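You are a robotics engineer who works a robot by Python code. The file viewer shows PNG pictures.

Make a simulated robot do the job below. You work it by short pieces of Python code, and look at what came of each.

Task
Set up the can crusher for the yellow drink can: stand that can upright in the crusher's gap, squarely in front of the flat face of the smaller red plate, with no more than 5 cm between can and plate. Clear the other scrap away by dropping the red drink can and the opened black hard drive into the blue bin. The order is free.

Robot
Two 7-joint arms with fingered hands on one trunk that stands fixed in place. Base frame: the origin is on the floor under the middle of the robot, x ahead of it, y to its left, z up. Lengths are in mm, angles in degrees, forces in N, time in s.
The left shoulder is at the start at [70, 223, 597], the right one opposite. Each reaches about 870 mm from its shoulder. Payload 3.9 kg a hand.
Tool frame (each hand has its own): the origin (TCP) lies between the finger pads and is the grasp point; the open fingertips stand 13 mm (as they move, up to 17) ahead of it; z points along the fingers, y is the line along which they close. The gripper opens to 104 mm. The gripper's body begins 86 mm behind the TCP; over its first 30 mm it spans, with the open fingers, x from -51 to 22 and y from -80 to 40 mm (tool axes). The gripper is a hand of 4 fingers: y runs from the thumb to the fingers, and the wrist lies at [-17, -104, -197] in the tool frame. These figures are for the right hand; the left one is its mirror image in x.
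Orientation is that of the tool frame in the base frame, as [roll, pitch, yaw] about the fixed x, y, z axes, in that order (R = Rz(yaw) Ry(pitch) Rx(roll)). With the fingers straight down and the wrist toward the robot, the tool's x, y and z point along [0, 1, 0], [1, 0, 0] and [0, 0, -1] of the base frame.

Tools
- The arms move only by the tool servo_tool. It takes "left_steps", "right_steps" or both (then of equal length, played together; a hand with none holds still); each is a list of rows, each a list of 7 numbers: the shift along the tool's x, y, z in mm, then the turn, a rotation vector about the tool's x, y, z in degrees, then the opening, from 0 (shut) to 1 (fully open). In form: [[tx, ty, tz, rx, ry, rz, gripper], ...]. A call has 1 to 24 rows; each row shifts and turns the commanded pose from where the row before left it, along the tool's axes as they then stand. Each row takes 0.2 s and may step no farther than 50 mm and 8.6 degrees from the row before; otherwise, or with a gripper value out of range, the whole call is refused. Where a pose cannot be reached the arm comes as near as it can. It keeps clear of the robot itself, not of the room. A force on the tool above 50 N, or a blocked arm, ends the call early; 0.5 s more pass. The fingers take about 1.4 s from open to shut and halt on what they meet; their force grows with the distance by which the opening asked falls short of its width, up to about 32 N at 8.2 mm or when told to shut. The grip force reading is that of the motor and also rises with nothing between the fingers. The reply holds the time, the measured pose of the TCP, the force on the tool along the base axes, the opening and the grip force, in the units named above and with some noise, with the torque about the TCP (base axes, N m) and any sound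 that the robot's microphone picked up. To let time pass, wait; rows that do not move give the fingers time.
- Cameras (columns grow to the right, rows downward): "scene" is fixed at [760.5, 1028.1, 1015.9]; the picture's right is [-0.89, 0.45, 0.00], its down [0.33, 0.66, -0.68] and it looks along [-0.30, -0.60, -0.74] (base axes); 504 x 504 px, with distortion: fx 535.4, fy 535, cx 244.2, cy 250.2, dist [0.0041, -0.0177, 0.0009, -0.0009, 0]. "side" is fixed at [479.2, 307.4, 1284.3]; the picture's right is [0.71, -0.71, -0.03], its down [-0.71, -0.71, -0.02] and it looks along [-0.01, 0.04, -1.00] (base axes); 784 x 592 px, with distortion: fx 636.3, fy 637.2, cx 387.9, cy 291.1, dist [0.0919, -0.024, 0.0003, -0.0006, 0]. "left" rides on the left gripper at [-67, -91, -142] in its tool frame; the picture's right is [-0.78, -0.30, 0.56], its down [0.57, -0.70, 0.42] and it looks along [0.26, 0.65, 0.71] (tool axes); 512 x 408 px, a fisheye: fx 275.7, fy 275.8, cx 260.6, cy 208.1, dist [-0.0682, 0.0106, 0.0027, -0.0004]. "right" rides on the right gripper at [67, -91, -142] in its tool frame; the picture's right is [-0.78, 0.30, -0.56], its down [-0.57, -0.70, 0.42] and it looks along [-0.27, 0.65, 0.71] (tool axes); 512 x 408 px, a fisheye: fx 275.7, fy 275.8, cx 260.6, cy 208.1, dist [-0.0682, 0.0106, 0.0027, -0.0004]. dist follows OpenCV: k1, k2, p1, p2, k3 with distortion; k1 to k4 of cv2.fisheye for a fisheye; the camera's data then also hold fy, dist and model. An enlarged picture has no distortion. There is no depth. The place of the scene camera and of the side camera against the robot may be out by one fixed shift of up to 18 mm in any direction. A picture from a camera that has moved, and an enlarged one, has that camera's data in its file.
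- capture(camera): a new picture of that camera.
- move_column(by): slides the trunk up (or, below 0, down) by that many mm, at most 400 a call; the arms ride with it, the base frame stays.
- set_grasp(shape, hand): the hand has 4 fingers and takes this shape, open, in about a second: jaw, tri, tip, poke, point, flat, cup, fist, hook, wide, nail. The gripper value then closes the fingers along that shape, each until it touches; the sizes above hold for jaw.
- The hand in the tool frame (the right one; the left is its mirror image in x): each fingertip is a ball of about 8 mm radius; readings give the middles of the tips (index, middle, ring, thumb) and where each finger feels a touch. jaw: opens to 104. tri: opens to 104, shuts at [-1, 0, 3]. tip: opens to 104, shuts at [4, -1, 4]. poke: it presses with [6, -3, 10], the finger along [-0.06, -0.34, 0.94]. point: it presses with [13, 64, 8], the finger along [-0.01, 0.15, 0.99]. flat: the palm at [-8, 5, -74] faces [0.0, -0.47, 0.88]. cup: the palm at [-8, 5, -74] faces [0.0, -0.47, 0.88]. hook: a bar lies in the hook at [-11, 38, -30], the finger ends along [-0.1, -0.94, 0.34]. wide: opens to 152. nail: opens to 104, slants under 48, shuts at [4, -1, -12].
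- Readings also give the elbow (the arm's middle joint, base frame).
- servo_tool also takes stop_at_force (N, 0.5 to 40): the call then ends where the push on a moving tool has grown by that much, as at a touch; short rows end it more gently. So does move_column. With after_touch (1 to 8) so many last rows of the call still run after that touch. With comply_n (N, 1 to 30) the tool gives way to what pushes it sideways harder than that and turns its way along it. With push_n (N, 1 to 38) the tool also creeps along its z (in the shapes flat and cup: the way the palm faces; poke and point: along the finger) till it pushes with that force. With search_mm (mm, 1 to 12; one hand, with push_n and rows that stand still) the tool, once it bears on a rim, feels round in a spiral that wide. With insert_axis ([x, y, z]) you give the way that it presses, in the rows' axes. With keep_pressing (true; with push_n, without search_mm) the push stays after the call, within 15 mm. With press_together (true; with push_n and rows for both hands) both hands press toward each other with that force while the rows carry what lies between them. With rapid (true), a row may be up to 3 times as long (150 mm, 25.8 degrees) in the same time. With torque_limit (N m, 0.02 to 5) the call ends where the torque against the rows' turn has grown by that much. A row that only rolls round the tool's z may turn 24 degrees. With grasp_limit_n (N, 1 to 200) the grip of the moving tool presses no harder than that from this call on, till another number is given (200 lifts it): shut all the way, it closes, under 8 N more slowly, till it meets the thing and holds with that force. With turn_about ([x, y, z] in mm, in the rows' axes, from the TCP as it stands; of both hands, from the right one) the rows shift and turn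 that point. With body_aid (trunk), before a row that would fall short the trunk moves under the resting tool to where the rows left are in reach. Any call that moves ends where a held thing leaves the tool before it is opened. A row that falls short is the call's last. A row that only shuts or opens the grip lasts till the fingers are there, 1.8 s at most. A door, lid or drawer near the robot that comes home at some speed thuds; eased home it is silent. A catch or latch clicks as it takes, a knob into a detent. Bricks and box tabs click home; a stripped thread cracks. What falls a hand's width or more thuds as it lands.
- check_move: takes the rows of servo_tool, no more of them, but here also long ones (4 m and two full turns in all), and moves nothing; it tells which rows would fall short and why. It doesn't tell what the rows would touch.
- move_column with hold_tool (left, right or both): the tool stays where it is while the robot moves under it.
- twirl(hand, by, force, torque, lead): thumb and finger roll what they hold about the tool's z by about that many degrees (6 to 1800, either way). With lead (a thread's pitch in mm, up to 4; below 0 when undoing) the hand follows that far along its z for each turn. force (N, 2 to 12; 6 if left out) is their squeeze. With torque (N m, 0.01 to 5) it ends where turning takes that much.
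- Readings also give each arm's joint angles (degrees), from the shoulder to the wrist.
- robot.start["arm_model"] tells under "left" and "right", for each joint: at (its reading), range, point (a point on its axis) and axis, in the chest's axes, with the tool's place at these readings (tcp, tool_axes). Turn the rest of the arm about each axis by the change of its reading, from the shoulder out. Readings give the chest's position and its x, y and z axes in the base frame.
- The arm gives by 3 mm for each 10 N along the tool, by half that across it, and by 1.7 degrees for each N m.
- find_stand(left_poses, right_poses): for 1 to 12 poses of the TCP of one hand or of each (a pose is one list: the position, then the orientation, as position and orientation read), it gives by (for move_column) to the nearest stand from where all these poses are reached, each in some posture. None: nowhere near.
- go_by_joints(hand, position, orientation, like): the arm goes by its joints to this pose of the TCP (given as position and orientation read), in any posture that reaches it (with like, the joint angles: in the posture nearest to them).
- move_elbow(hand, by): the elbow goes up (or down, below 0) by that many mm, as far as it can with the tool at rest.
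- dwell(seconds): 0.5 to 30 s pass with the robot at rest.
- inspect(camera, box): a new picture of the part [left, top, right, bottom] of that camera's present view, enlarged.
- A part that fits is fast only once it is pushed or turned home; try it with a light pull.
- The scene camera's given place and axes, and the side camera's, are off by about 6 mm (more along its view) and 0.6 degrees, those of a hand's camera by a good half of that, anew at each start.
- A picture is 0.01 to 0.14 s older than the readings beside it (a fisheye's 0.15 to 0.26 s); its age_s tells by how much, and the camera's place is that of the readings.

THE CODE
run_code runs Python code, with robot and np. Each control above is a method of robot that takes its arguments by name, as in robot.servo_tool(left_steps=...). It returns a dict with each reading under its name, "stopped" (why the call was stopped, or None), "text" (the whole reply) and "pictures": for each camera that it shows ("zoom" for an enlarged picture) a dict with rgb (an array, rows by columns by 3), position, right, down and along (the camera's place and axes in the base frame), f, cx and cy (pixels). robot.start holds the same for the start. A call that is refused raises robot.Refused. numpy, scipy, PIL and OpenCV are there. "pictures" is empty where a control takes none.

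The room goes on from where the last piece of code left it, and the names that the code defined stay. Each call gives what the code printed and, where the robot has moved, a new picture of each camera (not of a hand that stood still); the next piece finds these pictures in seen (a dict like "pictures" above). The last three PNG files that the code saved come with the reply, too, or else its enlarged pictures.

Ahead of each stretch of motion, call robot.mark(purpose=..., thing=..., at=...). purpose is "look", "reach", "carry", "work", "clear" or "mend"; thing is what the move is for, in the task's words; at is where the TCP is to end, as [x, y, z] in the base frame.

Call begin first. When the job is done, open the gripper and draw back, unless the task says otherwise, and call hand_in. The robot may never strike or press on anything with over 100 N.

Request:
begin()

```text
The code runs in /workdir/runs/start0.
time: 0.0
left_position: [434.2, 457.4, 492.4]
left_orientation: [-180.0, 0.0, 90.0]
left_force: [0.2, -0.4, 0.2]
left_torque: [-0.01, 0.03, -0.01]
left_opening: 103.6
left_grip_force: 0.1
left_shape: jaw
left_fingertips: [[-12.7, 59.0, 2.9], [10.8, 59.9, 4.5], [35.2, 60.0, 0.1], [0.6, -59.9, 0.8]]
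left_joint angles: [-0.8, 51.7, 37.1, 129.6, 62.6, -102.9, 12.5]
left_elbow: [93.2, 461.5, 431.8]
right_position: [626.0, 33.8, 527.5]
right_orientation: [-180.0, 0.1, 90.0]
right_force: [0.6, 1.5, -0.2]
right_torque: [0.02, 0.0, -0.03]
right_opening: 103.8
right_grip_force: 0.2
right_shape: jaw
right_fingertips: [[11.5, 59.2, 2.8], [-11.2, 60.0, 3.8], [-34.9, 59.0, 0.2], [0.3, -60.1, 0.8]]
right_joint angles: [97.1, 40.1, -68.5, 77.2, -110.4, 80.8, -121.5]
right_elbow: [365.4, -286.4, 690.0]
trunk travel left (down, up): [-50.0, 890.0]
chest position: [0.2, 0.4, 597.5]
chest axes: [[1.0, 0.0, -0.0002], [0.0, 1.0, -0.0001], [0.0002, 0.0001, 1.0]]
at 0 s; pictures: scene, right, left, side
```

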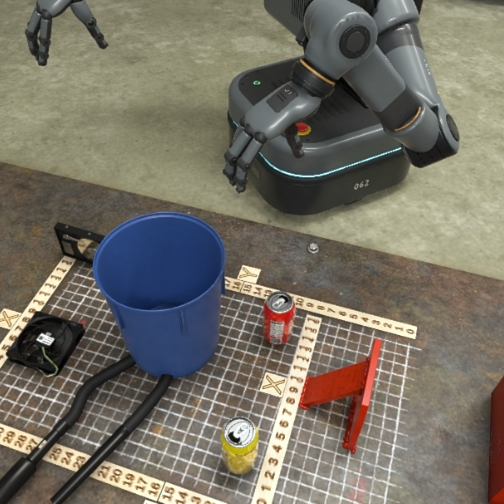

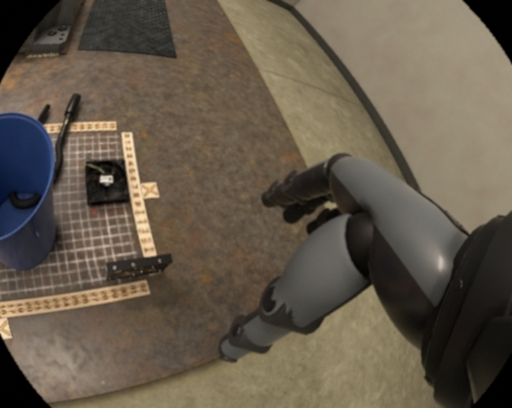

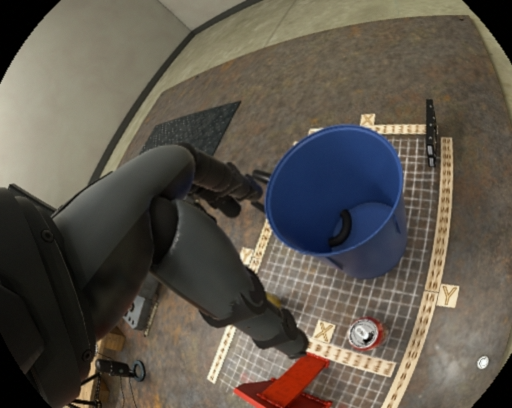

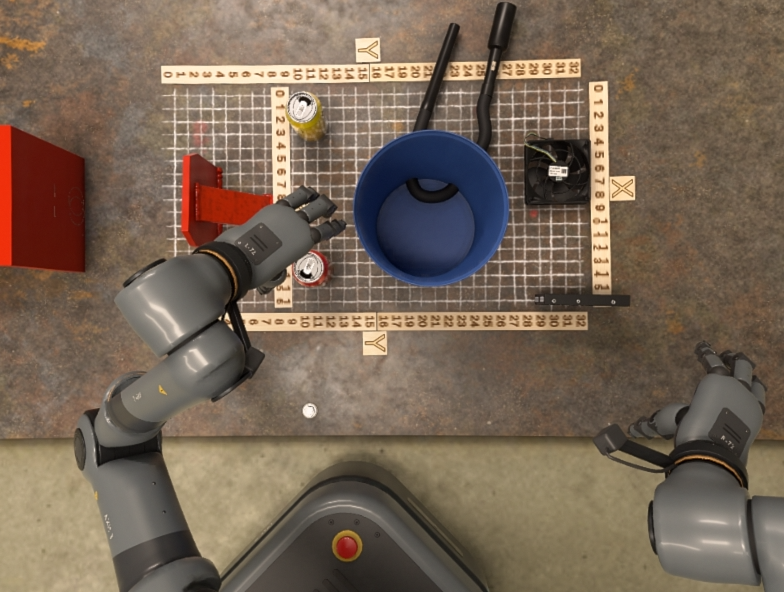

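```python
import numpy as np, cv2
from PIL import Image
print(robot.start.keys())
for k,v in robot.start['pictures'].items():
    print(k,{a:(b if a!='rgb' else b.shape) for a,b in v.items()})
print(robot.start['arm_model'])
r=robot.inspect(camera='side',box=[0,90,300,330])
r=robot.inspect(camera='scene',box=[250,280,504,504])
r=robot.inspect(camera='side',box=[500,240,660,360])
```

```text
dict_keys(['stopped', 'text', 'time', 'left_position', 'left_orientation', 'left_force', 'left_torque', 'left_opening', 'left_grip_force', 'left_shape', 'left_fingertips', 'left_joint angles', 'left_elbow', 'right_position', 'right_orientation', 'right_force', 'right_torque', 'right_opening', 'right_grip_force', 'right_shape', 'right_fingertips', 'right_joint angles', 'right_elbow', 'trunk travel left (down, up)', 'chest position', 'chest axes', 'pictures', 'arm_model'])
scene {'position': array([ 760.5, 1028.1, 1015.9]), 'right': array([-0.8926,  0.4509,  0.    ]), 'down': array([ 0.3322,  0.6577, -0.6761]), 'along': array([-0.3048, -0.6035, -0.7368]), 'f': 535.4, 'cx': 244.2, 'cy': 250.2, 'fy': 535.0, 'dist': array([ 0.0041, -0.0177,  0.0009, -0.0009,  0.    ]), 'model': 'radial', 'age_s': 0.033, 'rgb': (504, 504, 3)}
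right {'position': array([534.1, 100.5, 670.8]), 'right': array([ 0.2959, -0.7759,  0.5572]), 'down': array([-0.7021, -0.5721, -0.4238]), 'along': array([ 0.6476, -0.2659, -0.7141]), 'f': 275.7, 'cx': 260.6, 'cy': 208.1, 'fy': 275.8, 'dist': array([-0.0682,  0.0106,  0.0027, -0.0004]), 'model': 'fisheye', 'age_s': 0.234, 'rgb': (408, 512, 3)}
left {'position': array([341.6, 388.6, 635. ]), 'right': array([-0.2967, -0.7761, -0.5566]), 'down': array([-0.7013,  0.5726, -0.4245]), 'along': array([ 0.6481,  0.2644, -0.7141]), 'f': 275.7, 'cx': 260.6, 'cy': 208.1, 'fy': 275.8, 'dist': array([-0.0682,  0.0106,  0.0027, -0.0004]), 'model': 'fisheye', 'age_s': 0.201, 'rgb': (408, 512, 3)}
side {'position': array([ 479.2,  307.4, 1284.3]), 'right': array([ 0.7067, -0.7067, -0.0336]), 'down': array([-0.7074, -0.7065, -0.0192]), 'along': array([-0.0102,  0.0373, -0.9993]), 'f': 636.3, 'cx': 387.9, 'cy': 291.1, 'fy': 637.2, 'dist': array([ 0.0919, -0.024 ,  0.0003, -0.0006,  0.    ]), 'model': 'radial', 'age_s': 0.04, 'rgb': (592, 784, 3)}
{'left': {'at': [-0.85, 51.72, 37.06, 129.64, 62.62, -102.87, 12.47], 'range': [[-66.0, 170.0], [-23.0, 147.0], [-147.0, 147.0], [2.0, 144.0], [-164.0, 164.0], [-115.0, 115.0], [-172.0, 172.0]], 'point': [[69.9, 153.5, 0.1], [69.6, 223.0, 0.1], [68.6, 291.1, -53.6], [90.0, 461.2, -165.2], [173.3, 463.4, -88.7], [329.0, 474.7, 93.3], [362.1, 474.7, 49.3]], 'axis': [[0.0, -0.9553, -0.2957], [0.9999, 0.0044, -0.014], [0.0121, -0.7851, 0.6193], [0.596, -0.4917, -0.6349], [-0.626, 0.2107, -0.7508], [-0.1725, -0.9764, -0.1301], [-0.6019, -0.0001, 0.7985]], 'slides': [False, False, False, False, False, False, False], 'tcp': [433.5, 457.9, -103.3], 'tool_axes': [[0.0001, 1.0, 0.0002], [1.0, -0.0001, 0.0002], [0.0002, 0.0002, -1.0]]}, 'right': {'at': [97.09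, 40.11, -68.54, 77.21, -110.42, 80.75, -121.54], 'range': [[-66.0, 170.0], [-23.0, 147.0], [-147.0, 147.0], [2.0, 144.0], [-164.0, 164.0], [-115.0, 115.0], [-172.0, 172.0]], 'point': [[69.9, -153.6, 0.1], [90.3, -216.3, 22.1], [169.6, -245.7, 41.5], [364.0, -286.2, 90.9], [444.0, -210.5, 116.4], [520.0, 16.7, 127.1], [553.1, 16.7, 83.2]], 'axis': [[0.0, -0.9554, 0.2954], [0.1236, -0.2931, -0.9481], [0.914, -0.3384, 0.2238], [-0.2564, -0.0543, 0.965], [0.509, 0.8411, 0.1826], [-0.6806, 0.5232, -0.5129], [0.6019, 0.0002, -0.7985]], 'slides': [False, False, False, False, False, False, False], 'tcp': [624.5, 33.5, -69.4], 'tool_axes': [[0.0, 1.0, 0.0002], [1.0, 0.0, 0.0001], [0.0001, 0.0002, -1.0]]}}
at 0 s; pictures: 002_zoom.png, 003_zoom.png, 004_zoom.png
```

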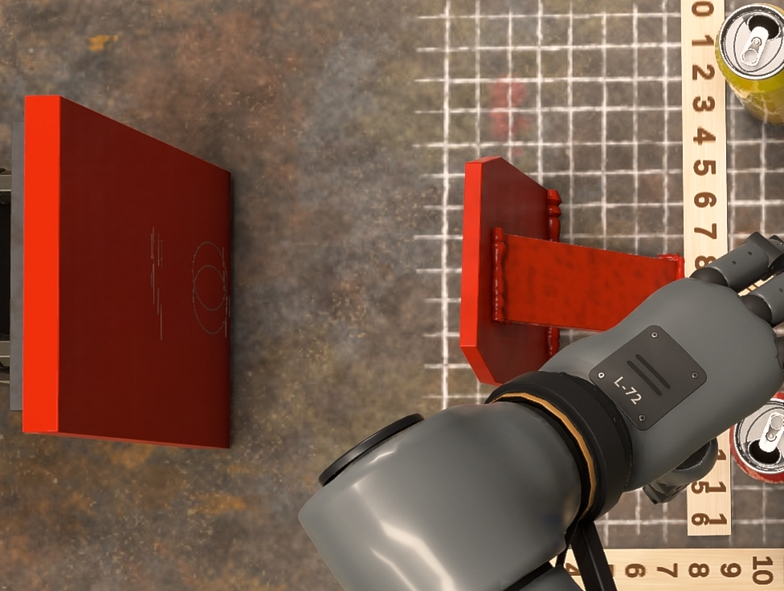

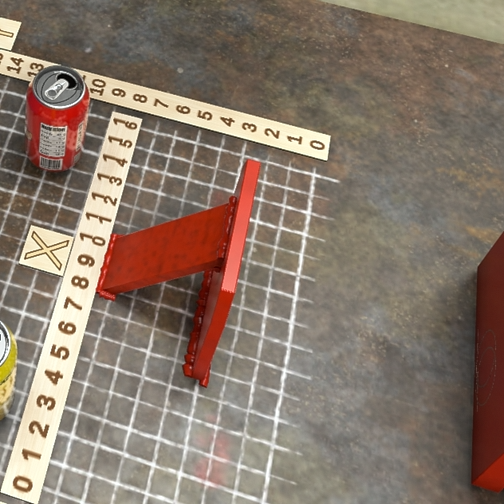

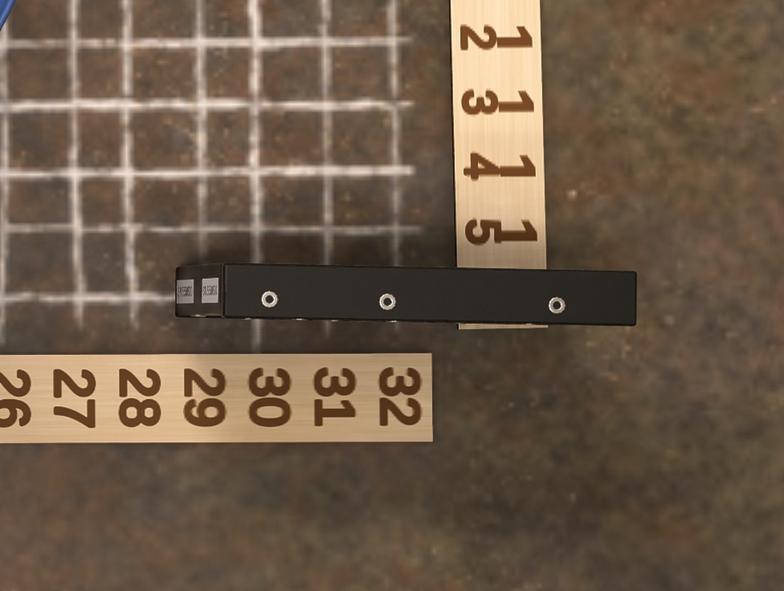

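```python
r=robot.inspect(camera='scene',box=[30,190,150,310])
r=robot.inspect(camera='side',box=[250,60,520,320])
r=robot.inspect(camera='right',box=[60,200,220,330])
print({a:(b if a!='rgb' else b.shape) for a,b in r['pictures']['zoom'].items()})
```

```text
{'position': array([534.1, 100.5, 670.8]), 'right': array([ 0.2959, -0.7759,  0.5572]), 'down': array([-0.7021, -0.5721, -0.4238]), 'along': array([ 0.6476, -0.2659, -0.7141]), 'f': 561.1, 'cx': 595.1, 'cy': 85.6, 'age_s': 0.234, 'rgb': (512, 512, 3)}
at 0 s; pictures: 005_zoom.png, 006_zoom.png, 007_zoom.png
```

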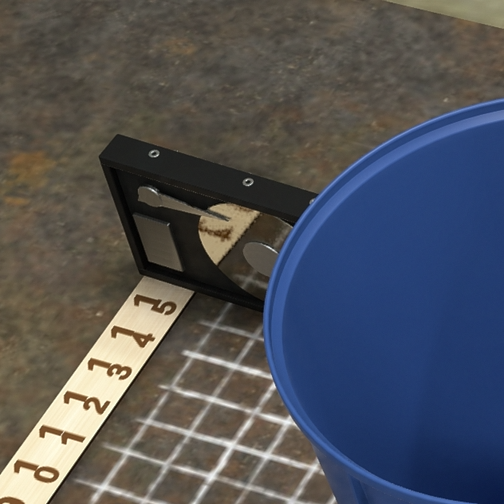

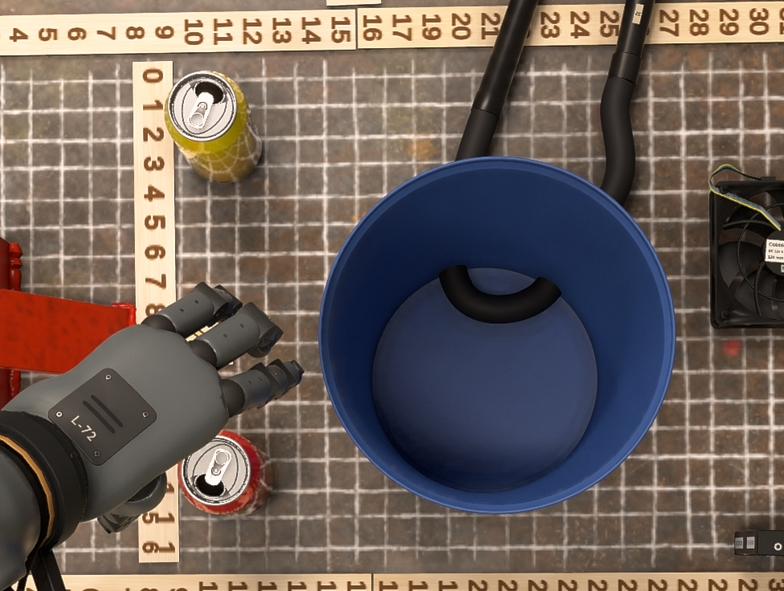

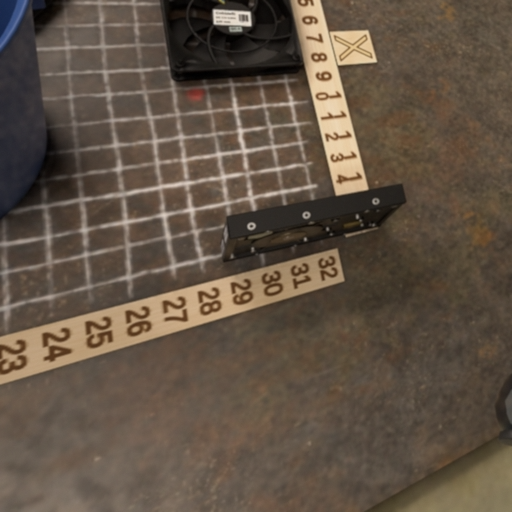

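```python
from scipy.spatial.transform import Rotation as Rot
P0=robot.start['pictures']
def camR(c): 
    M=np.array([c['right'],c['down'],c['along']],float)
    U,_,Vt=np.linalg.svd(M); return U@Vt
def Kmat(c): return np.array([[c['f'],0,c['cx']],[0,c.get('fy',c['f']),c['cy']],[0,0,1.]])
def ray(c,u,v):
    p=np.array([[[u,v]]],float)
    if c.get('model')=='fisheye': n=cv2.fisheye.undistortPoints(p,Kmat(c),np.array(c['dist'],float))[0,0]
    elif 'dist' in c: n=cv2.undistortPoints(p,Kmat(c),np.array(c['dist'],float))[0,0]
    else: n=np.array([(u-c['cx'])/c['f'],(v-c['cy'])/c.get('fy',c['f'])])
    d=camR(c).T@np.array([n[0],n[1],1]); return np.array(c['position'],float),d/np.linalg.norm(d)
def proj(c,X):
    X=np.atleast_2d(np.array(X,float)); Y=(X-c['position'])@camR(c).T
    if c.get('model')=='fisheye':
        r=np.hypot(Y[:,0],Y[:,1]); th=np.arctan2(r,Y[:,2]); k=c['dist']
        td=th*(1+k[0]*th**2+k[1]*th**4+k[2]*th**6+k[3]*th**8)
        return np.c_[c['cx']+c['f']*td*Y[:,0]/r, c['cy']+c['fy']*td*Y[:,1]/r]
    d=np.array(c.get('dist',np.zeros(5)),float)
    return cv2.projectPoints(Y,np.zeros(3),np.zeros(3),Kmat(c),d)[0][:,0]
def onz(c,u,v,z):
    o,d=ray(c,u,v); return o+d*(z-o[2])/d[2]
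def tri(obs):
    A=np.zeros((3,3));b=np.zeros(3);rs=[ray(*o) for o in obs]
    for o,d in rs:
        M=np.eye(3)-np.outer(d,d);A+=M;b+=M@o
    X=np.linalg.solve(A,b)
    return X.round(1),[round(float(np.linalg.norm(np.cross(X-o,d))),1) for o,d in rs]
def zoom(cam,box): return robot.inspect(camera=cam,box=box)['pictures']['zoom']
print('red top',tri([(P0['scene'],280,303),(P0['side'],311,267),(P0['left'],364,334)]))
print('yel top',tri([(P0['scene'],239,433),(P0['side'],303,107)]))
print('bolt',tri([(P0['scene'],313,246),(P0['side'],309.5,410),(P0['left'],483,362)]))
print('Y',tri([(P0['scene'],247.5,274),(P0['side'],374.5,343),(P0['left'],448,296)]))
print('X',tri([(P0['side'],623,188),(P0['right'],151,190),(P0['left'],368,120)]))
Z1=zoom('scene',[190,270,330,490]);
Z2=zoom('left',[220,270,420,408]);
Z3=zoom('left',[380,80,480,180]);
```

```text
red top (array([401.2, 480. , 148.8]), [1.5, 2.2, 2.9])
yel top (array([594.9, 687.2, 153.2]), [2.7, 2.7])
bolt (array([200.5, 301.2,  48. ]), [2.2, 4.6, 4.8])
Y (array([380. , 302.7,  38.7]), [4.8, 4.1, 4.5])
X (array([934.3, 173.9,  17.6]), [2.8, 3.9, 2.2])
at 0 s; pictures: 008_zoom.png, 009_zoom.png, 010_zoom.png
```

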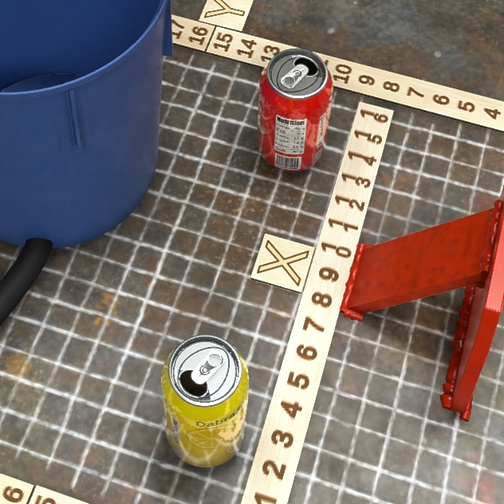

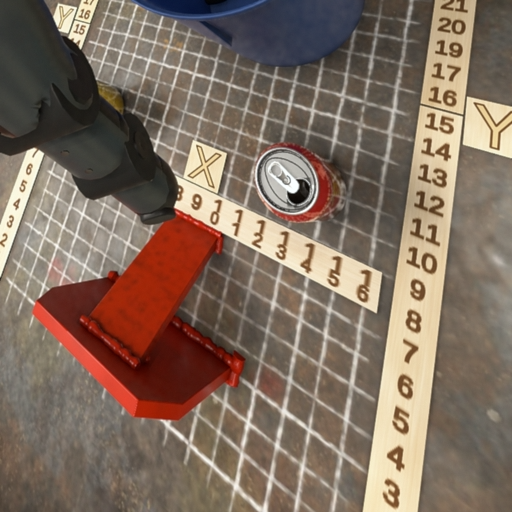

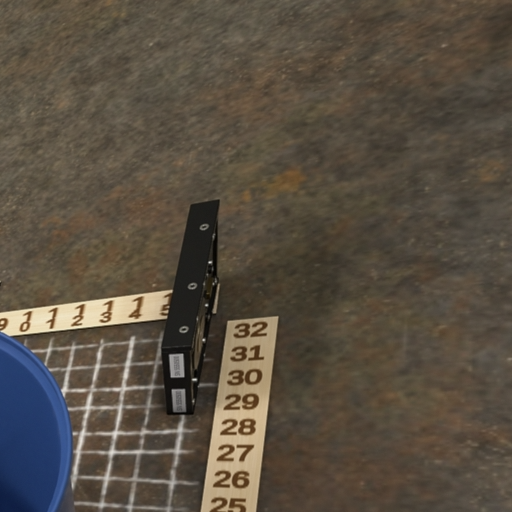

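```python
def tiles(cam,W,H,nx,ny,x0=0,y0=0):
    out=[]
    w=W/nx;h=H/ny
    for j in range(ny):
        for i in range(nx):
            b=[int(max(0,x0+i*w-6)),int(max(0,y0+j*h-6)),int(x0+(i+1)*w+6),int(y0+(j+1)*h+6)]
            S=P0[cam]['rgb'].shape
            b[2]=min(b[2],S[1]);b[3]=min(b[3],S[0])
            out.append(zoom(cam,b))
    return out
T={}
T['side']=tiles('side',660,450,3,3,0,0)
T['scene']=tiles('scene',504,330,3,2,0,174)
T['left']=tiles('left',312,328,3,3,200,80)
T['right']=tiles('right',220,310,2,3,0,90)
# bench frame: a = along picture-right of side cam, b = picture-up
def ortho(ts,z,xr=(0,1150),yr=(-100,1050),s=1.0):
    xs=np.arange(xr[0],xr[1],s);ys=np.arange(yr[0],yr[1],s)
    X,Y=np.meshgrid(xs[::-1],ys[::-1],indexing='ij')
    Pw=np.c_[X.ravel(),Y.ravel(),np.full(X.size,z)]
    out=np.zeros(X.shape+(3,),np.uint8);best=np.full(X.shape,-1e9)
    for c in ts:
        Yc=(Pw-c['position'])@camR(c).T
        u=(c['cx']+c['f']*Yc[:,0]/Yc[:,2]).reshape(X.shape).astype(np.float32);v=(c['cy']+c.get('fy',c['f'])*Yc[:,1]/Yc[:,2]).reshape(X.shape).astype(np.float32)
        h,w=c['rgb'].shape[:2]
        m=np.minimum(np.minimum(u,w-1-u),np.minimum(v,h-1-v)); m[(Yc[:,2]<=0).reshape(X.shape)]=-1
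        im=cv2.remap(np.ascontiguousarray(c['rgb']),u,v,cv2.INTER_LINEAR)
        sel=(m>0)&(m>best);out[sel]=im[sel];best[sel]=m[sel]
    return out
O={k:ortho(T[k],30) for k in T}
Image.fromarray(np.vstack([np.hstack([O['side'],O['scene']]),np.hstack([O['left'],O['right']])])).resize((1600,1600)).save('ortho.png')
```

```text
at 0 s; pictures: ortho.png
```

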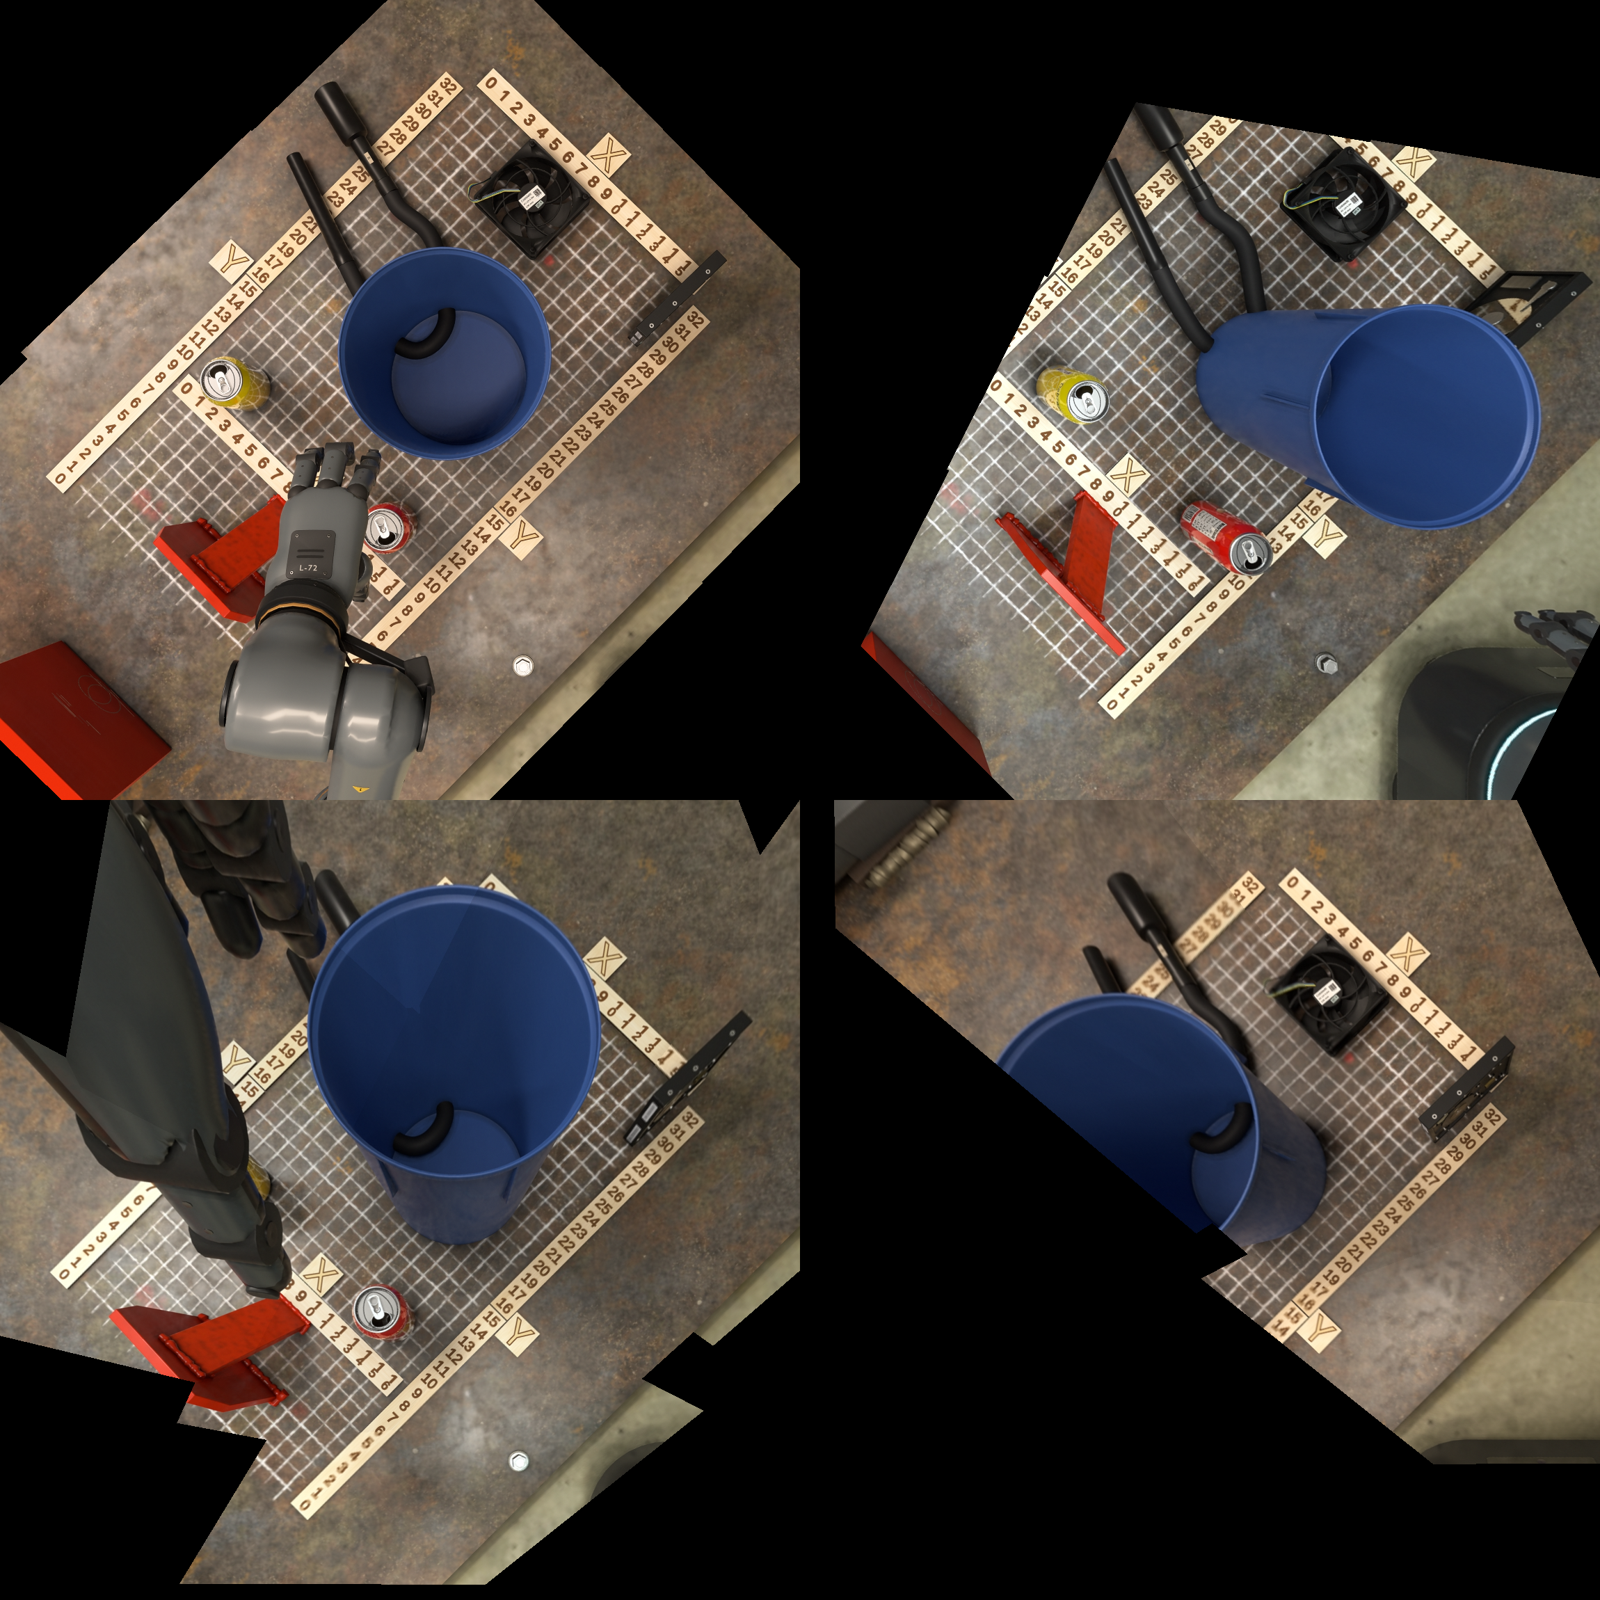

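```python
from scipy.optimize import least_squares
G={k:cv2.cvtColor(O[k],cv2.COLOR_RGB2GRAY).astype(np.float32) for k in O}
def hp(g): return cv2.GaussianBlur(g,(0,0),1.2)-cv2.GaussianBlur(g,(0,0),8)
Hh={k:hp(G[k]) for k in G}
def pix2w(r,c,z=30): return np.array([1149-r,1049-c,z],float)
def match(a,b,step=20,h=22,s=14):
    out=[]
    for r in range(40,1110,step):
        for c in range(40,1110,step):
            t=Hh[a][r-h:r+h+1,c-h:c+h+1]
            if (G[a][r-h:r+h+1,c-h:c+h+1]==0).mean()>0.01 or t.std()<2: continue
            w=Hh[b][r-h-s:r+h+s+1,c-h-s:c+h+s+1]
            if (G[b][r-h-s:r+h+s+1,c-h-s:c+h+s+1]==0).mean()>0.01: continue
            # corner-ness
            gx=cv2.Sobel(t,cv2.CV_32F,1,0);gy=cv2.Sobel(t,cv2.CV_32F,0,1)
            e=np.linalg.eigvalsh([[np.sum(gx*gx),np.sum(gx*gy)],[np.sum(gx*gy),np.sum(gy*gy)]])
            if e[0]/e[1]<0.25: continue
            m=cv2.matchTemplate(w,t,cv2.TM_CCOEFF_NORMED)
            _,mv,_,(x,y)=cv2.minMaxLoc(m)
            if mv<0.8 or x in(0,2*s) or y in (0,2*s): continue
            dx=0.5*(m[y,x-1]-m[y,x+1])/(m[y,x-1]-2*mv+m[y,x+1]);dy=0.5*(m[y-1,x]-m[y+1,x])/(m[y-1,x]-2*mv+m[y+1,x])
            out.append((pix2w(r,c),pix2w(r+y-s+dy,c+x-s+dx)))
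    return np.array(out)
names=['side','scene','left','right']
M={}
for i,a in enumerate(names):
    for b in names[i+1:]:
        M[a,b]=match(a,b);print(a,b,len(M[a,b]), np.median(M[a,b][:,1]-M[a,b][:,0],0) if len(M[a,b]) else None)
def unpack(p):
    d={}
    for i,k in enumerate(names):
        t=p[6*i:6*i+3].copy()
        if k in('side','scene'): t=t+p[24:27]
        d[k]=(t,Rot.from_rotvec(np.radians(p[6*i+3:6*i+6])).as_matrix())
    return d,p[27]
def hit(k,W,d,z):
    o=P0[k]['position'];v=(W-o)@d[k][1].T;o2=o+d[k][0]
    return o2+v*((z-o2[2])/v[:,2])[:,None]
def res(p):
    d,z=unpack(p);r=[]
    for (a,b),m in M.items():
        if len(m): 
            e=(hit(a,m[:,0],d,z)-hit(b,m[:,1],d,z))[:,:2].ravel()/0.8
            r.append(np.sign(e)*np.sqrt(np.log1p(e**2)))
    for i,k in enumerate(names):
        s=(4,0.4) if k in('side','scene') else (2.3,0.25)
        r.append(p[6*i:6*i+3]/s[0]);r.append(p[6*i+3:6*i+6]/s[1])
    r.append(p[24:27]/8)
    return np.concatenate(r)
p=np.zeros(28);p[27]=30
sol=least_squares(res,p);pc=sol.x
D,ZT=unpack(pc)
print(ZT)
for i,k in enumerate(names): print(k,D[k][0].round(1),pc[6*i+3:6*i+6].round(2))
for (a,b),m in M.items():
    if len(m): print(a,b,np.median(np.linalg.norm(hit(a,m[:,0],D,ZT)-hit(b,m[:,1],D,ZT),axis=1)).round(2))
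cov=np.linalg.inv(sol.jac.T@sol.jac);print(np.sqrt(np.diag(cov)).round(2))
```

```text
side scene 379 [ 2.03918457 -7.63769531  0.        ]
side left 646 [1.58901978 5.49237061 0.        ]
side right 570 [3.93731689 1.75097656 0.        ]
scene left 416 [0.28585815 8.80706787 0.        ]
scene right 203 [7.64605713 6.29089355 0.        ]
left right 453 [ 6.09661865 -4.66986084  0.        ]
39.11934043425286
side [  4.3   6.7 -26.2] [-0.17 -0.16 -0.2 ]
scene [ -7.2 -10.3   5. ] [ 0.58 -0.32  0.36]
left [ 2.4 -4.6  0.1] [ 0.12 -0.4   0.04]
right [-2.3  4.8  0.7] [-0.04 -0.12  0.19]
side scene 0.28
side left 0.37
side right 0.39
scene left 0.45
scene right 0.52
left right 0.32
[2.85 3.14 2.82 0.03 0.03 0.14 2.96 3.4  2.7  0.02 0.02 0.14 1.71 1.74
 1.61 0.01 0.01 0.14 1.7  1.8  1.6  0.02 0.03 0.14 3.26 3.59 3.73 3.67]
at 0 s; pictures: none, as the robot has not moved
```

```python
def fix(c,k):
    c=dict(c);t,R=D[k]
    c['position']=np.array(c['position'])+t
    for a in('right','down','along'): c[a]=R@np.array(c[a])
    return c
C={k:fix(P0[k],k) for k in names}
print('estop',tri([(C['scene'],303,129),(C['side'],346,545)]))
def Rm(o): return Rot.from_euler('xyz',o,degrees=True).as_matrix()
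S=robot.start
def draw(c,pts,name=None,col=(0,255,0),im=None):
    im=np.ascontiguousarray(c['rgb']).copy() if im is None else im
    for u,v in proj(c,pts):
        if abs(u)<5000 and abs(v)<5000: cv2.circle(im,(int(round(u*8)),int(round(v*8))),16,col,-1,cv2.LINE_AA,3)
    if name: Image.fromarray(im).save(name)
    return im
tips=np.vstack([np.array(S[h+'_position'])+np.array(S[h+'_fingertips'])@Rm(S[h+'_orientation']).T for h in('left','right')])
z1=fix(zoom('scene',[10,0,130,80]),'scene');z2=fix(zoom('scene',[210,110,320,210]),'scene')
z3=fix(zoom('side',[240,170,370,310]),'side');z4=fix(zoom('side',[610,330,780,460]),'side')
Image.fromarray(np.hstack([draw(z1,tips),draw(z2,tips)])).save('a.png')
Image.fromarray(np.hstack([draw(z3,tips),draw(z4,tips)])).save('b.png')
```

```text
estop (array([152.1, 119.9, 260.1]), [1.9, 1.9])
at 0 s; pictures: a.png, b.png
```

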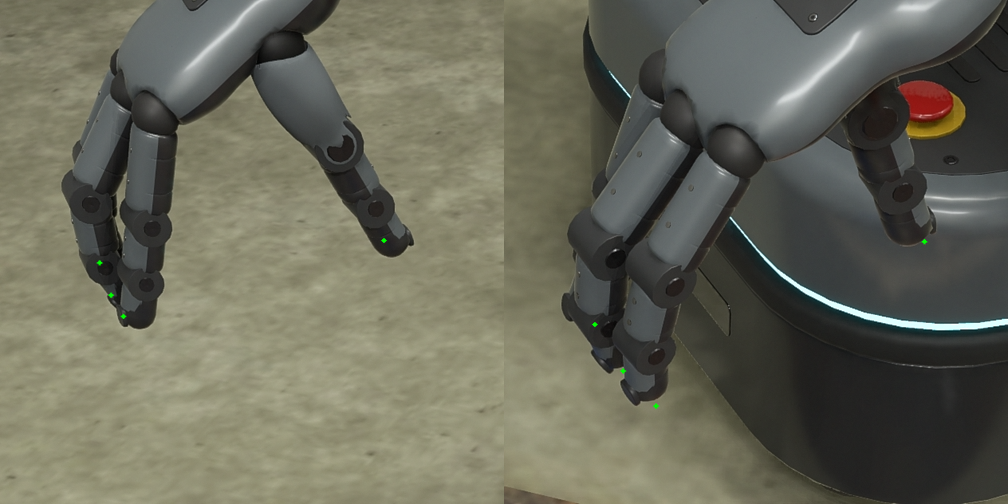

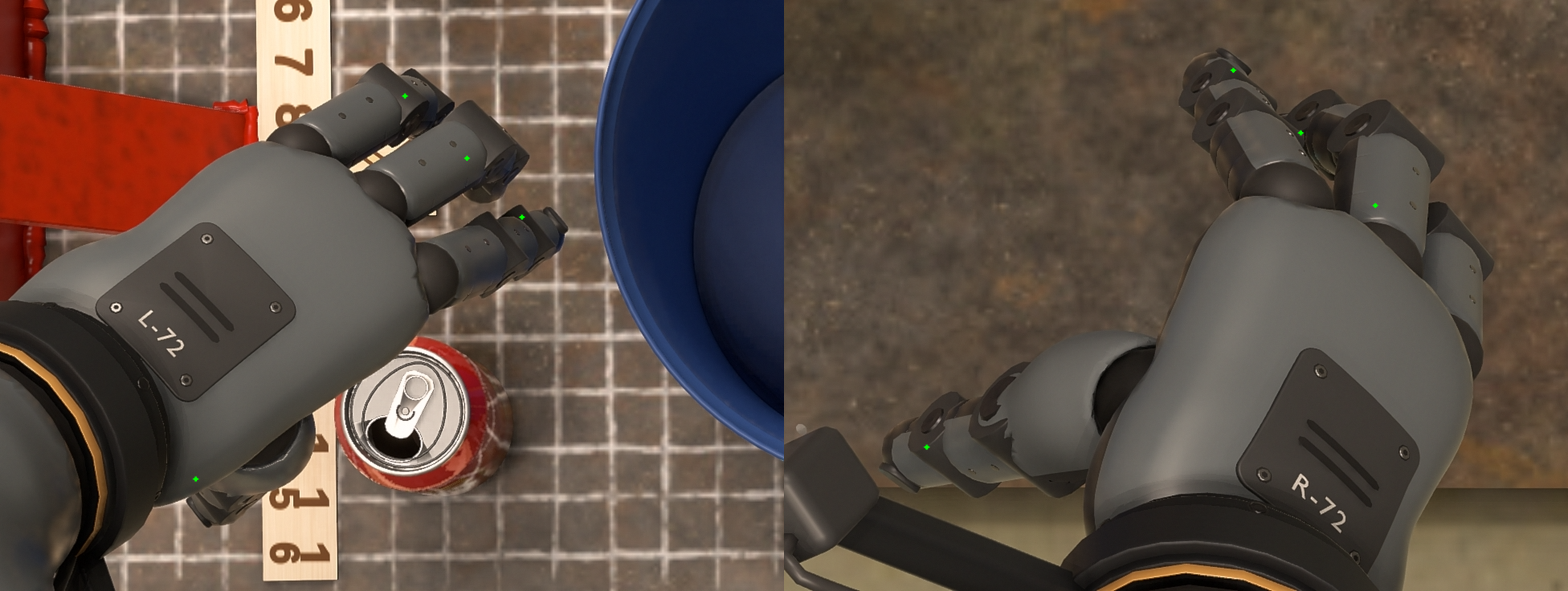

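```python
Zr=[('scene',zoom('scene',[10,0,130,80])),('scene',zoom('scene',[210,110,320,210])),('side',zoom('side',[240,170,370,310])),('side',zoom('side',[610,330,780,460]))]
tobs=[(0,7,393,241),(0,4,141,312),(1,3,404,229),(1,2,147,385),(2,0,545,228),(2,3,212,503),(3,7,123,460),(3,4,438,75)]
TF={}
TF['side']=tiles('side',784,162,4,1,0,430)
TF['scene']=tiles('scene',504,280,3,2,0,0)
TF['right']=tiles('right',400,408,3,3,60,0)
TF['left']=tiles('left',300,408,3,3,212,0)
OF={k:ortho(TF[k],0,xr=(-600,1700),yr=(-1400,900),s=2.0) for k in TF}
Image.fromarray(np.vstack([np.hstack([OF['side'],OF['scene']]),np.hstack([OF['left'],OF['right']])])).resize((1400,1400)).save('ortho.png')
def res2(p):
    d,z=unpack(p);r=[]
    for (a,b),m in M.items():
        if len(m): 
            e=(hit(a,m[:,0],d,z)-hit(b,m[:,1],d,z))[:,:2].ravel()/0.8
            r.append(0.5*np.sign(e)*np.sqrt(np.log1p(e**2)))
    for i,k in enumerate(names):
        s=(6,0.4) if k in('side','scene') else (2.3,0.25)
        r.append(p[6*i:6*i+3]/s[0]);r.append(p[6*i+3:6*i+6]/s[1])
    r.append(p[24:27]/8)
    for zi,ti,u,v in tobs:
        k,c=Zr[zi];o,dd=ray(c,u,v);o=o+d[k][0];dd=d[k][1]@dd
        r.append(np.cross(tips[ti]-o,dd)/2.0)
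    return np.concatenate(r)
sol=least_squares(res2,pc);pc=sol.x
D,ZT=unpack(pc)
print(ZT)
for i,k in enumerate(names): print(k,D[k][0].round(1),pc[6*i+3:6*i+6].round(2))
print((res2(pc)[-24:].reshape(-1,3)*2).round(1))
C={k:fix(P0[k],k) for k in names}
```

```text
26.766765655036078
side [  5.7  10.7 -11.9] [-0.2  -0.14 -0.2 ]
scene [-0.1  8.4 13.9] [ 0.58 -0.32  0.37]
left [0.5 0.3 0.7] [ 0.12 -0.39  0.04]
right [0.1 3.5 2.1] [-0.04 -0.11  0.19]
[[ 1.6 -0.  -0.6]
 [ 0.6  0.9 -1.9]
 [ 0.5 -1.3  1.1]
 [ 0.1  0.3 -0.3]
 [-1.2 -3.9 -0.6]
 [-2.2  2.3  0.7]
 [-0.8  2.7 -1.1]
 [-0.5 -2.2  0.6]]
at 0 s; pictures: ortho.png
```

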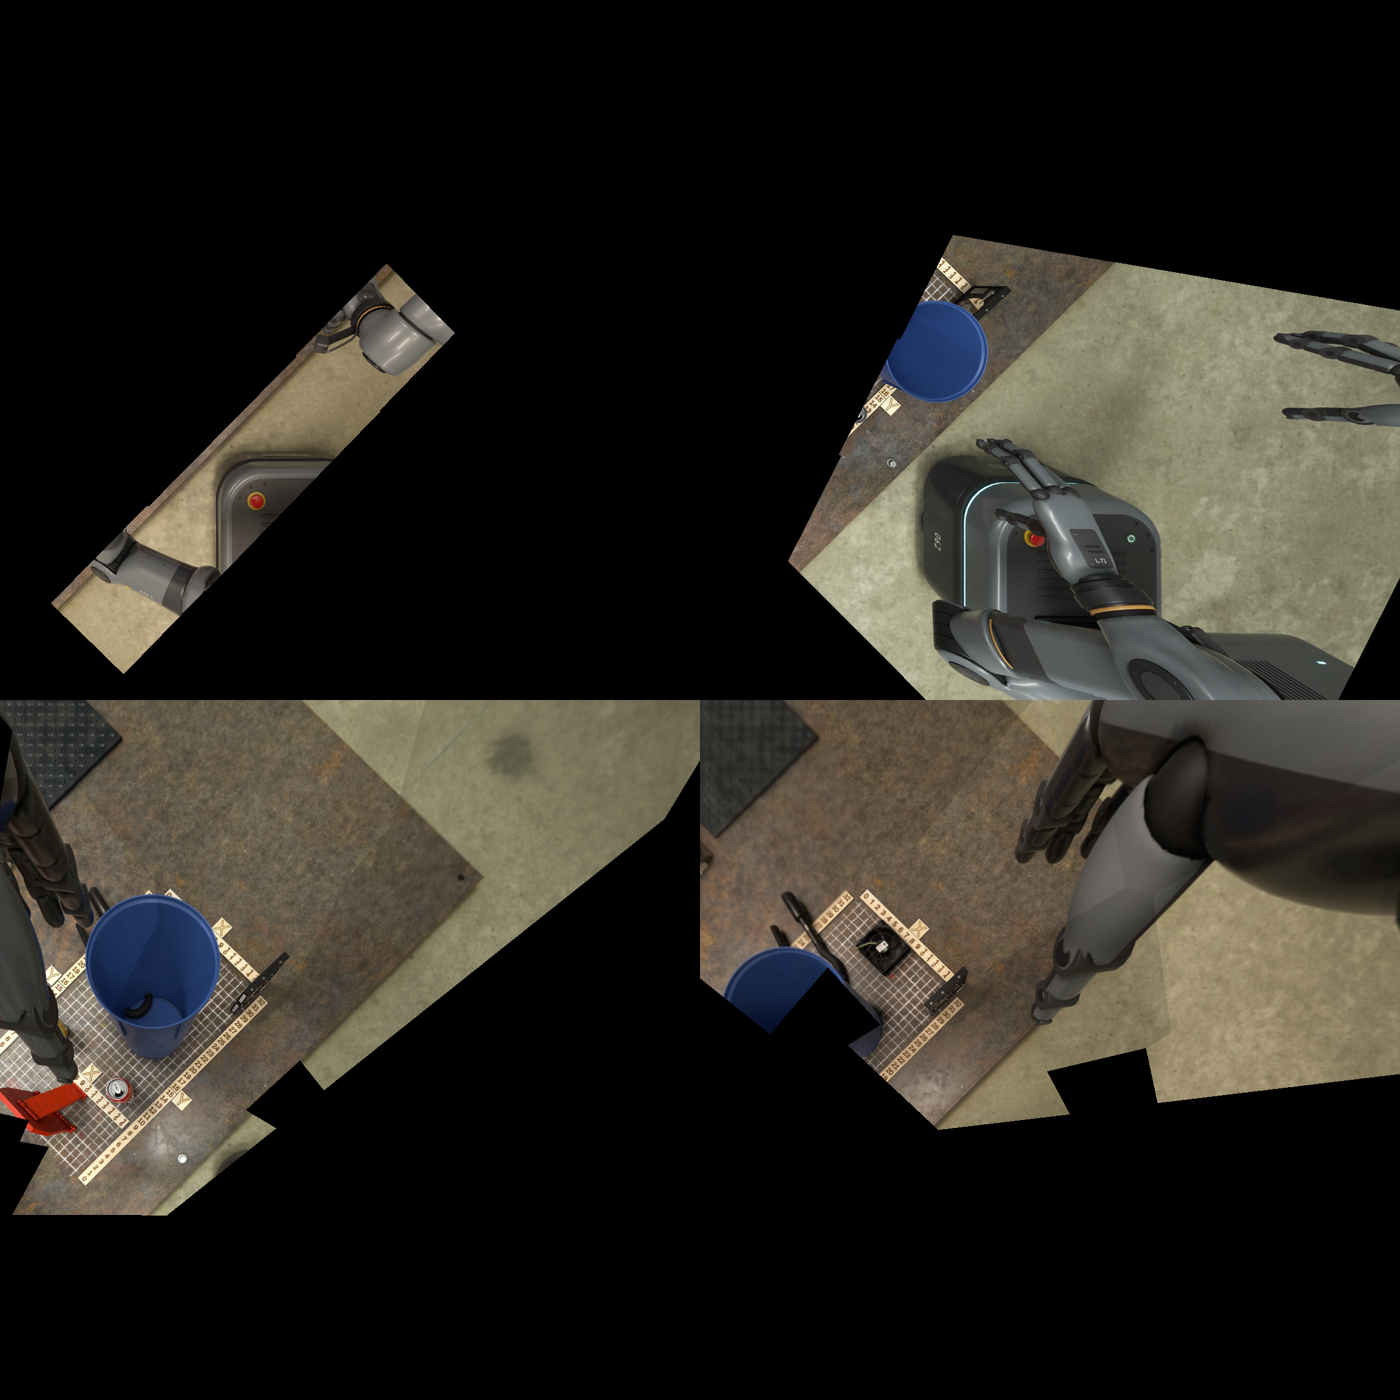

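```python
def fz(cam,box): return fix(zoom(cam,box),cam)
Pa=fz('side',[160,140,290,260]);Pb=fz('scene',[290,325,430,465]);Pc=fz('left',[220,330,350,408])
print(Pa['rgb'].shape,Pb['rgb'].shape,Pc['rgb'].shape)
```

```text
(591, 784, 3) (504, 504, 3) (512, 512, 3)
at 0 s; pictures: 077_zoom.png, 078_zoom.png, 079_zoom.png
```

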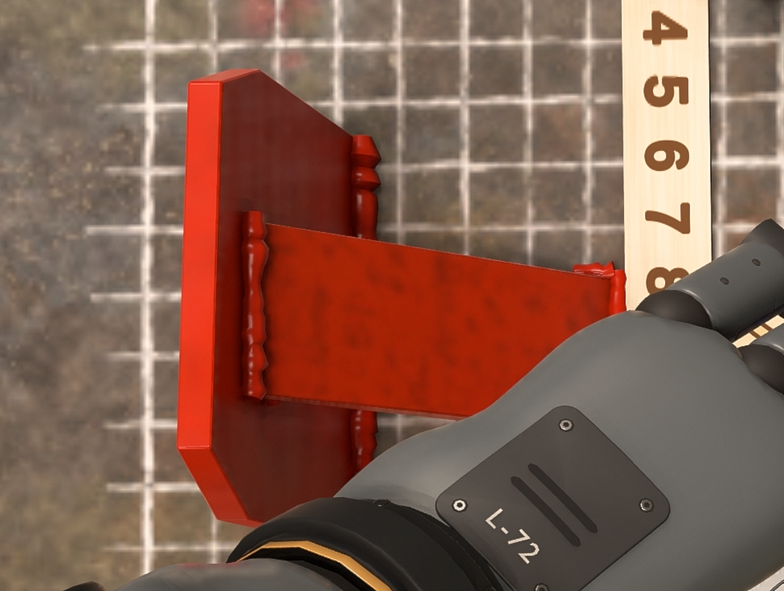

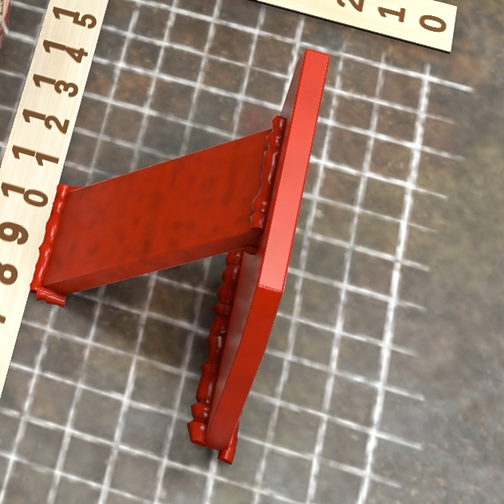

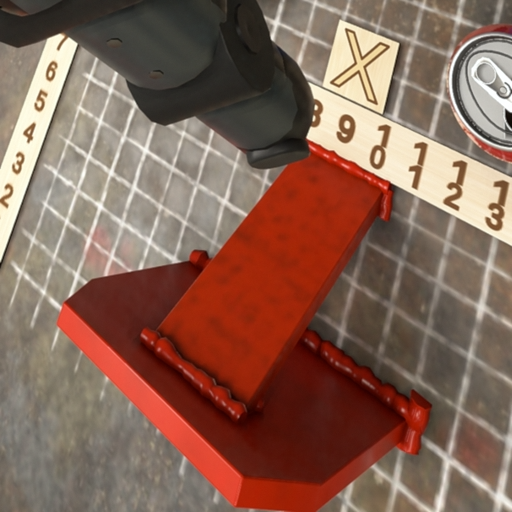

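```python
pl={}
for n,a,b,c in [('fg',(188,83),(282,291),(56,323)),('fb',(220,83),(259,287),(63,304)),('ng',(177,447),(330,55),(236,506)),('nb',(211,447),(306,50),(243,477))]:
    pl[n],e=tri([(Pa,*a),(Pb,*b),(Pc,*c)]);print(n,pl[n],e)
print('shoulder near brace',tri([(Pa,251,526),(Pc,322,484)]), 'far',tri([(Pa,259,69),(Pc,91,279)]))
print('foot far',onz(Pb,228,462,25),onz(Pb,198,441,25),'near',onz(Pc,412,452,25))
print('big',onz(C['side'],85,157,25),onz(C['side'],84,271,25))
Ya=fz('side',[275,82,345,152]);Yb=fz('scene',[205,408,280,483])
Ra=fz('side',[280,238,345,298]);Rb=fz('scene',[245,282,315,352]);Rc=fz('left',[335,305,400,365])
Image.fromarray(np.hstack([Ya['rgb'][:504],Yb['rgb']])).save('a.png')
Image.fromarray(np.hstack([Ra['rgb'][:504],Rb['rgb'],Rc['rgb'][:504]])).save('b.png')
print(Ya['rgb'].shape,Ra['rgb'].shape)
```

```text
fg [393.6 766.  185.9] [0.2, 0.3, 0.4]
fb [401.1 759.1 184.5] [0.6, 0.2, 0.6]
ng [302.2 675.  195.6] [0.6, 0.5, 0.5]
nb [310.6 667.1 195.3] [0.4, 0.0, 0.4]
shoulder near brace (array([296.1, 647.5, 162.3]), [0.2, 0.2]) far (array([411.6, 768.5, 143.7]), [0.1, 0.1])
foot far [404.32964776 780.80147746  25.        ] [412.19447309 764.50706674  25.        ] near [282.83853124 659.65929065  25.        ]
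big [244.5769291  964.54230425  25.        ] [ 85.54422511 809.20197695  25.        ]
(591, 784, 3) (591, 784, 3)
at 0 s; pictures: a.png, b.png
```

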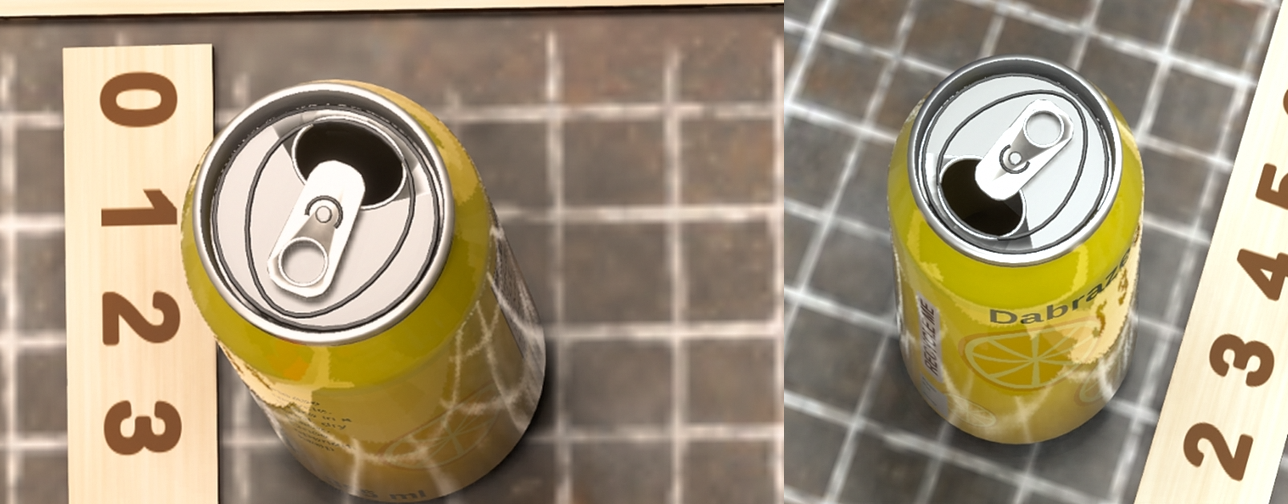

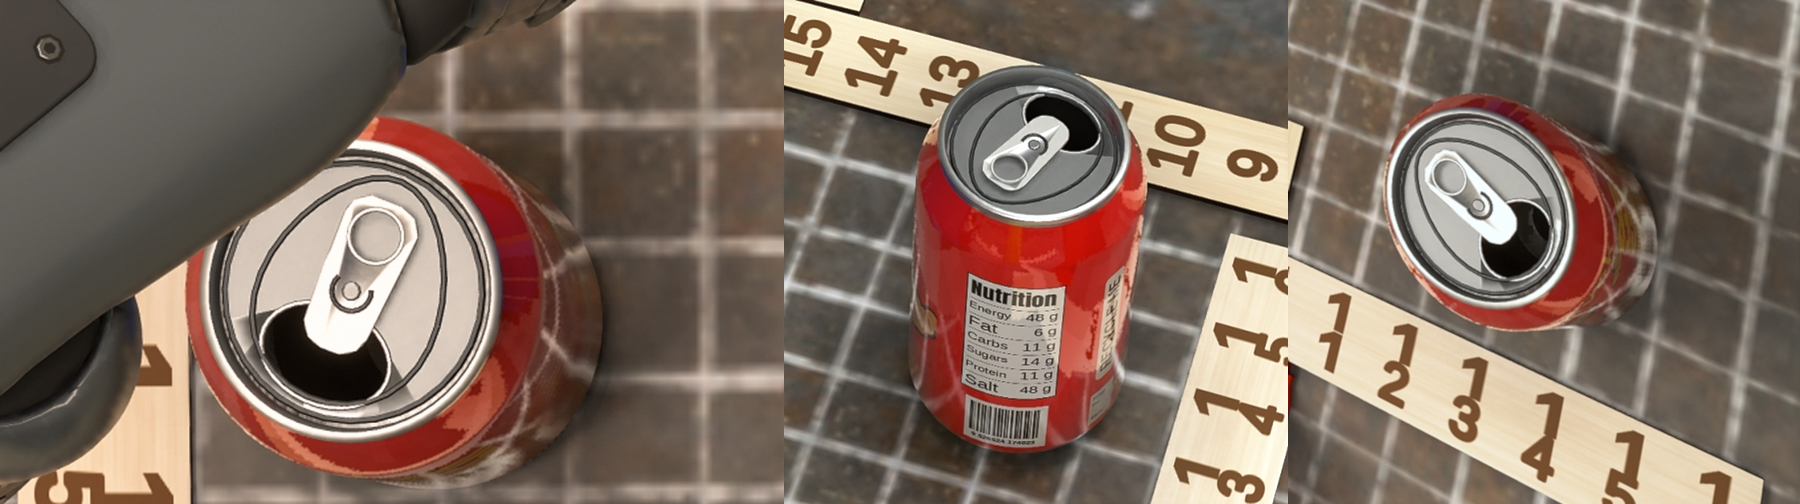

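```python
yt,e=tri([(Ya,324,213),(Yb,231,160)]);print('yellow',yt,e)
rt,e=tri([(Ra,350,290),(Rb,251,146),(Rc,194,208)]);print('red',rt,e)
def circ(c,r,z,n=48): 
    a=np.linspace(0,2*np.pi,n,endpoint=False);return np.c_[c[0]+r*np.cos(a),c[1]+r*np.sin(a),np.full(n,z)]
def can(c,r=33): return np.vstack([circ(c,27,c[2]),circ(c,r,c[2]-16),circ(c,r,35)])
Image.fromarray(np.hstack([draw(Ya,can(yt))[:504],draw(Yb,can(yt)),draw(Rb,can(rt))])).save('a.png')
Ha=fz('side',[525,265,645,335]);Hb=fz('scene',[45,210,115,280]);Hc=fz('right',[95,235,185,300]);Hd=fz('left',[395,92,470,172])
Image.fromarray(np.hstack([Ha['rgb'][:504],Hb['rgb']])).save('b.png')
Image.fromarray(np.hstack([Hc['rgb'],Hd['rgb']])).save('c.png')
```

```text
yellow [599.8 694.1 145.4] [0.3, 0.3]
red [405.8 486.2 144.4] [0.7, 0.2, 0.5]
at 0 s; pictures: a.png, b.png, c.png
```

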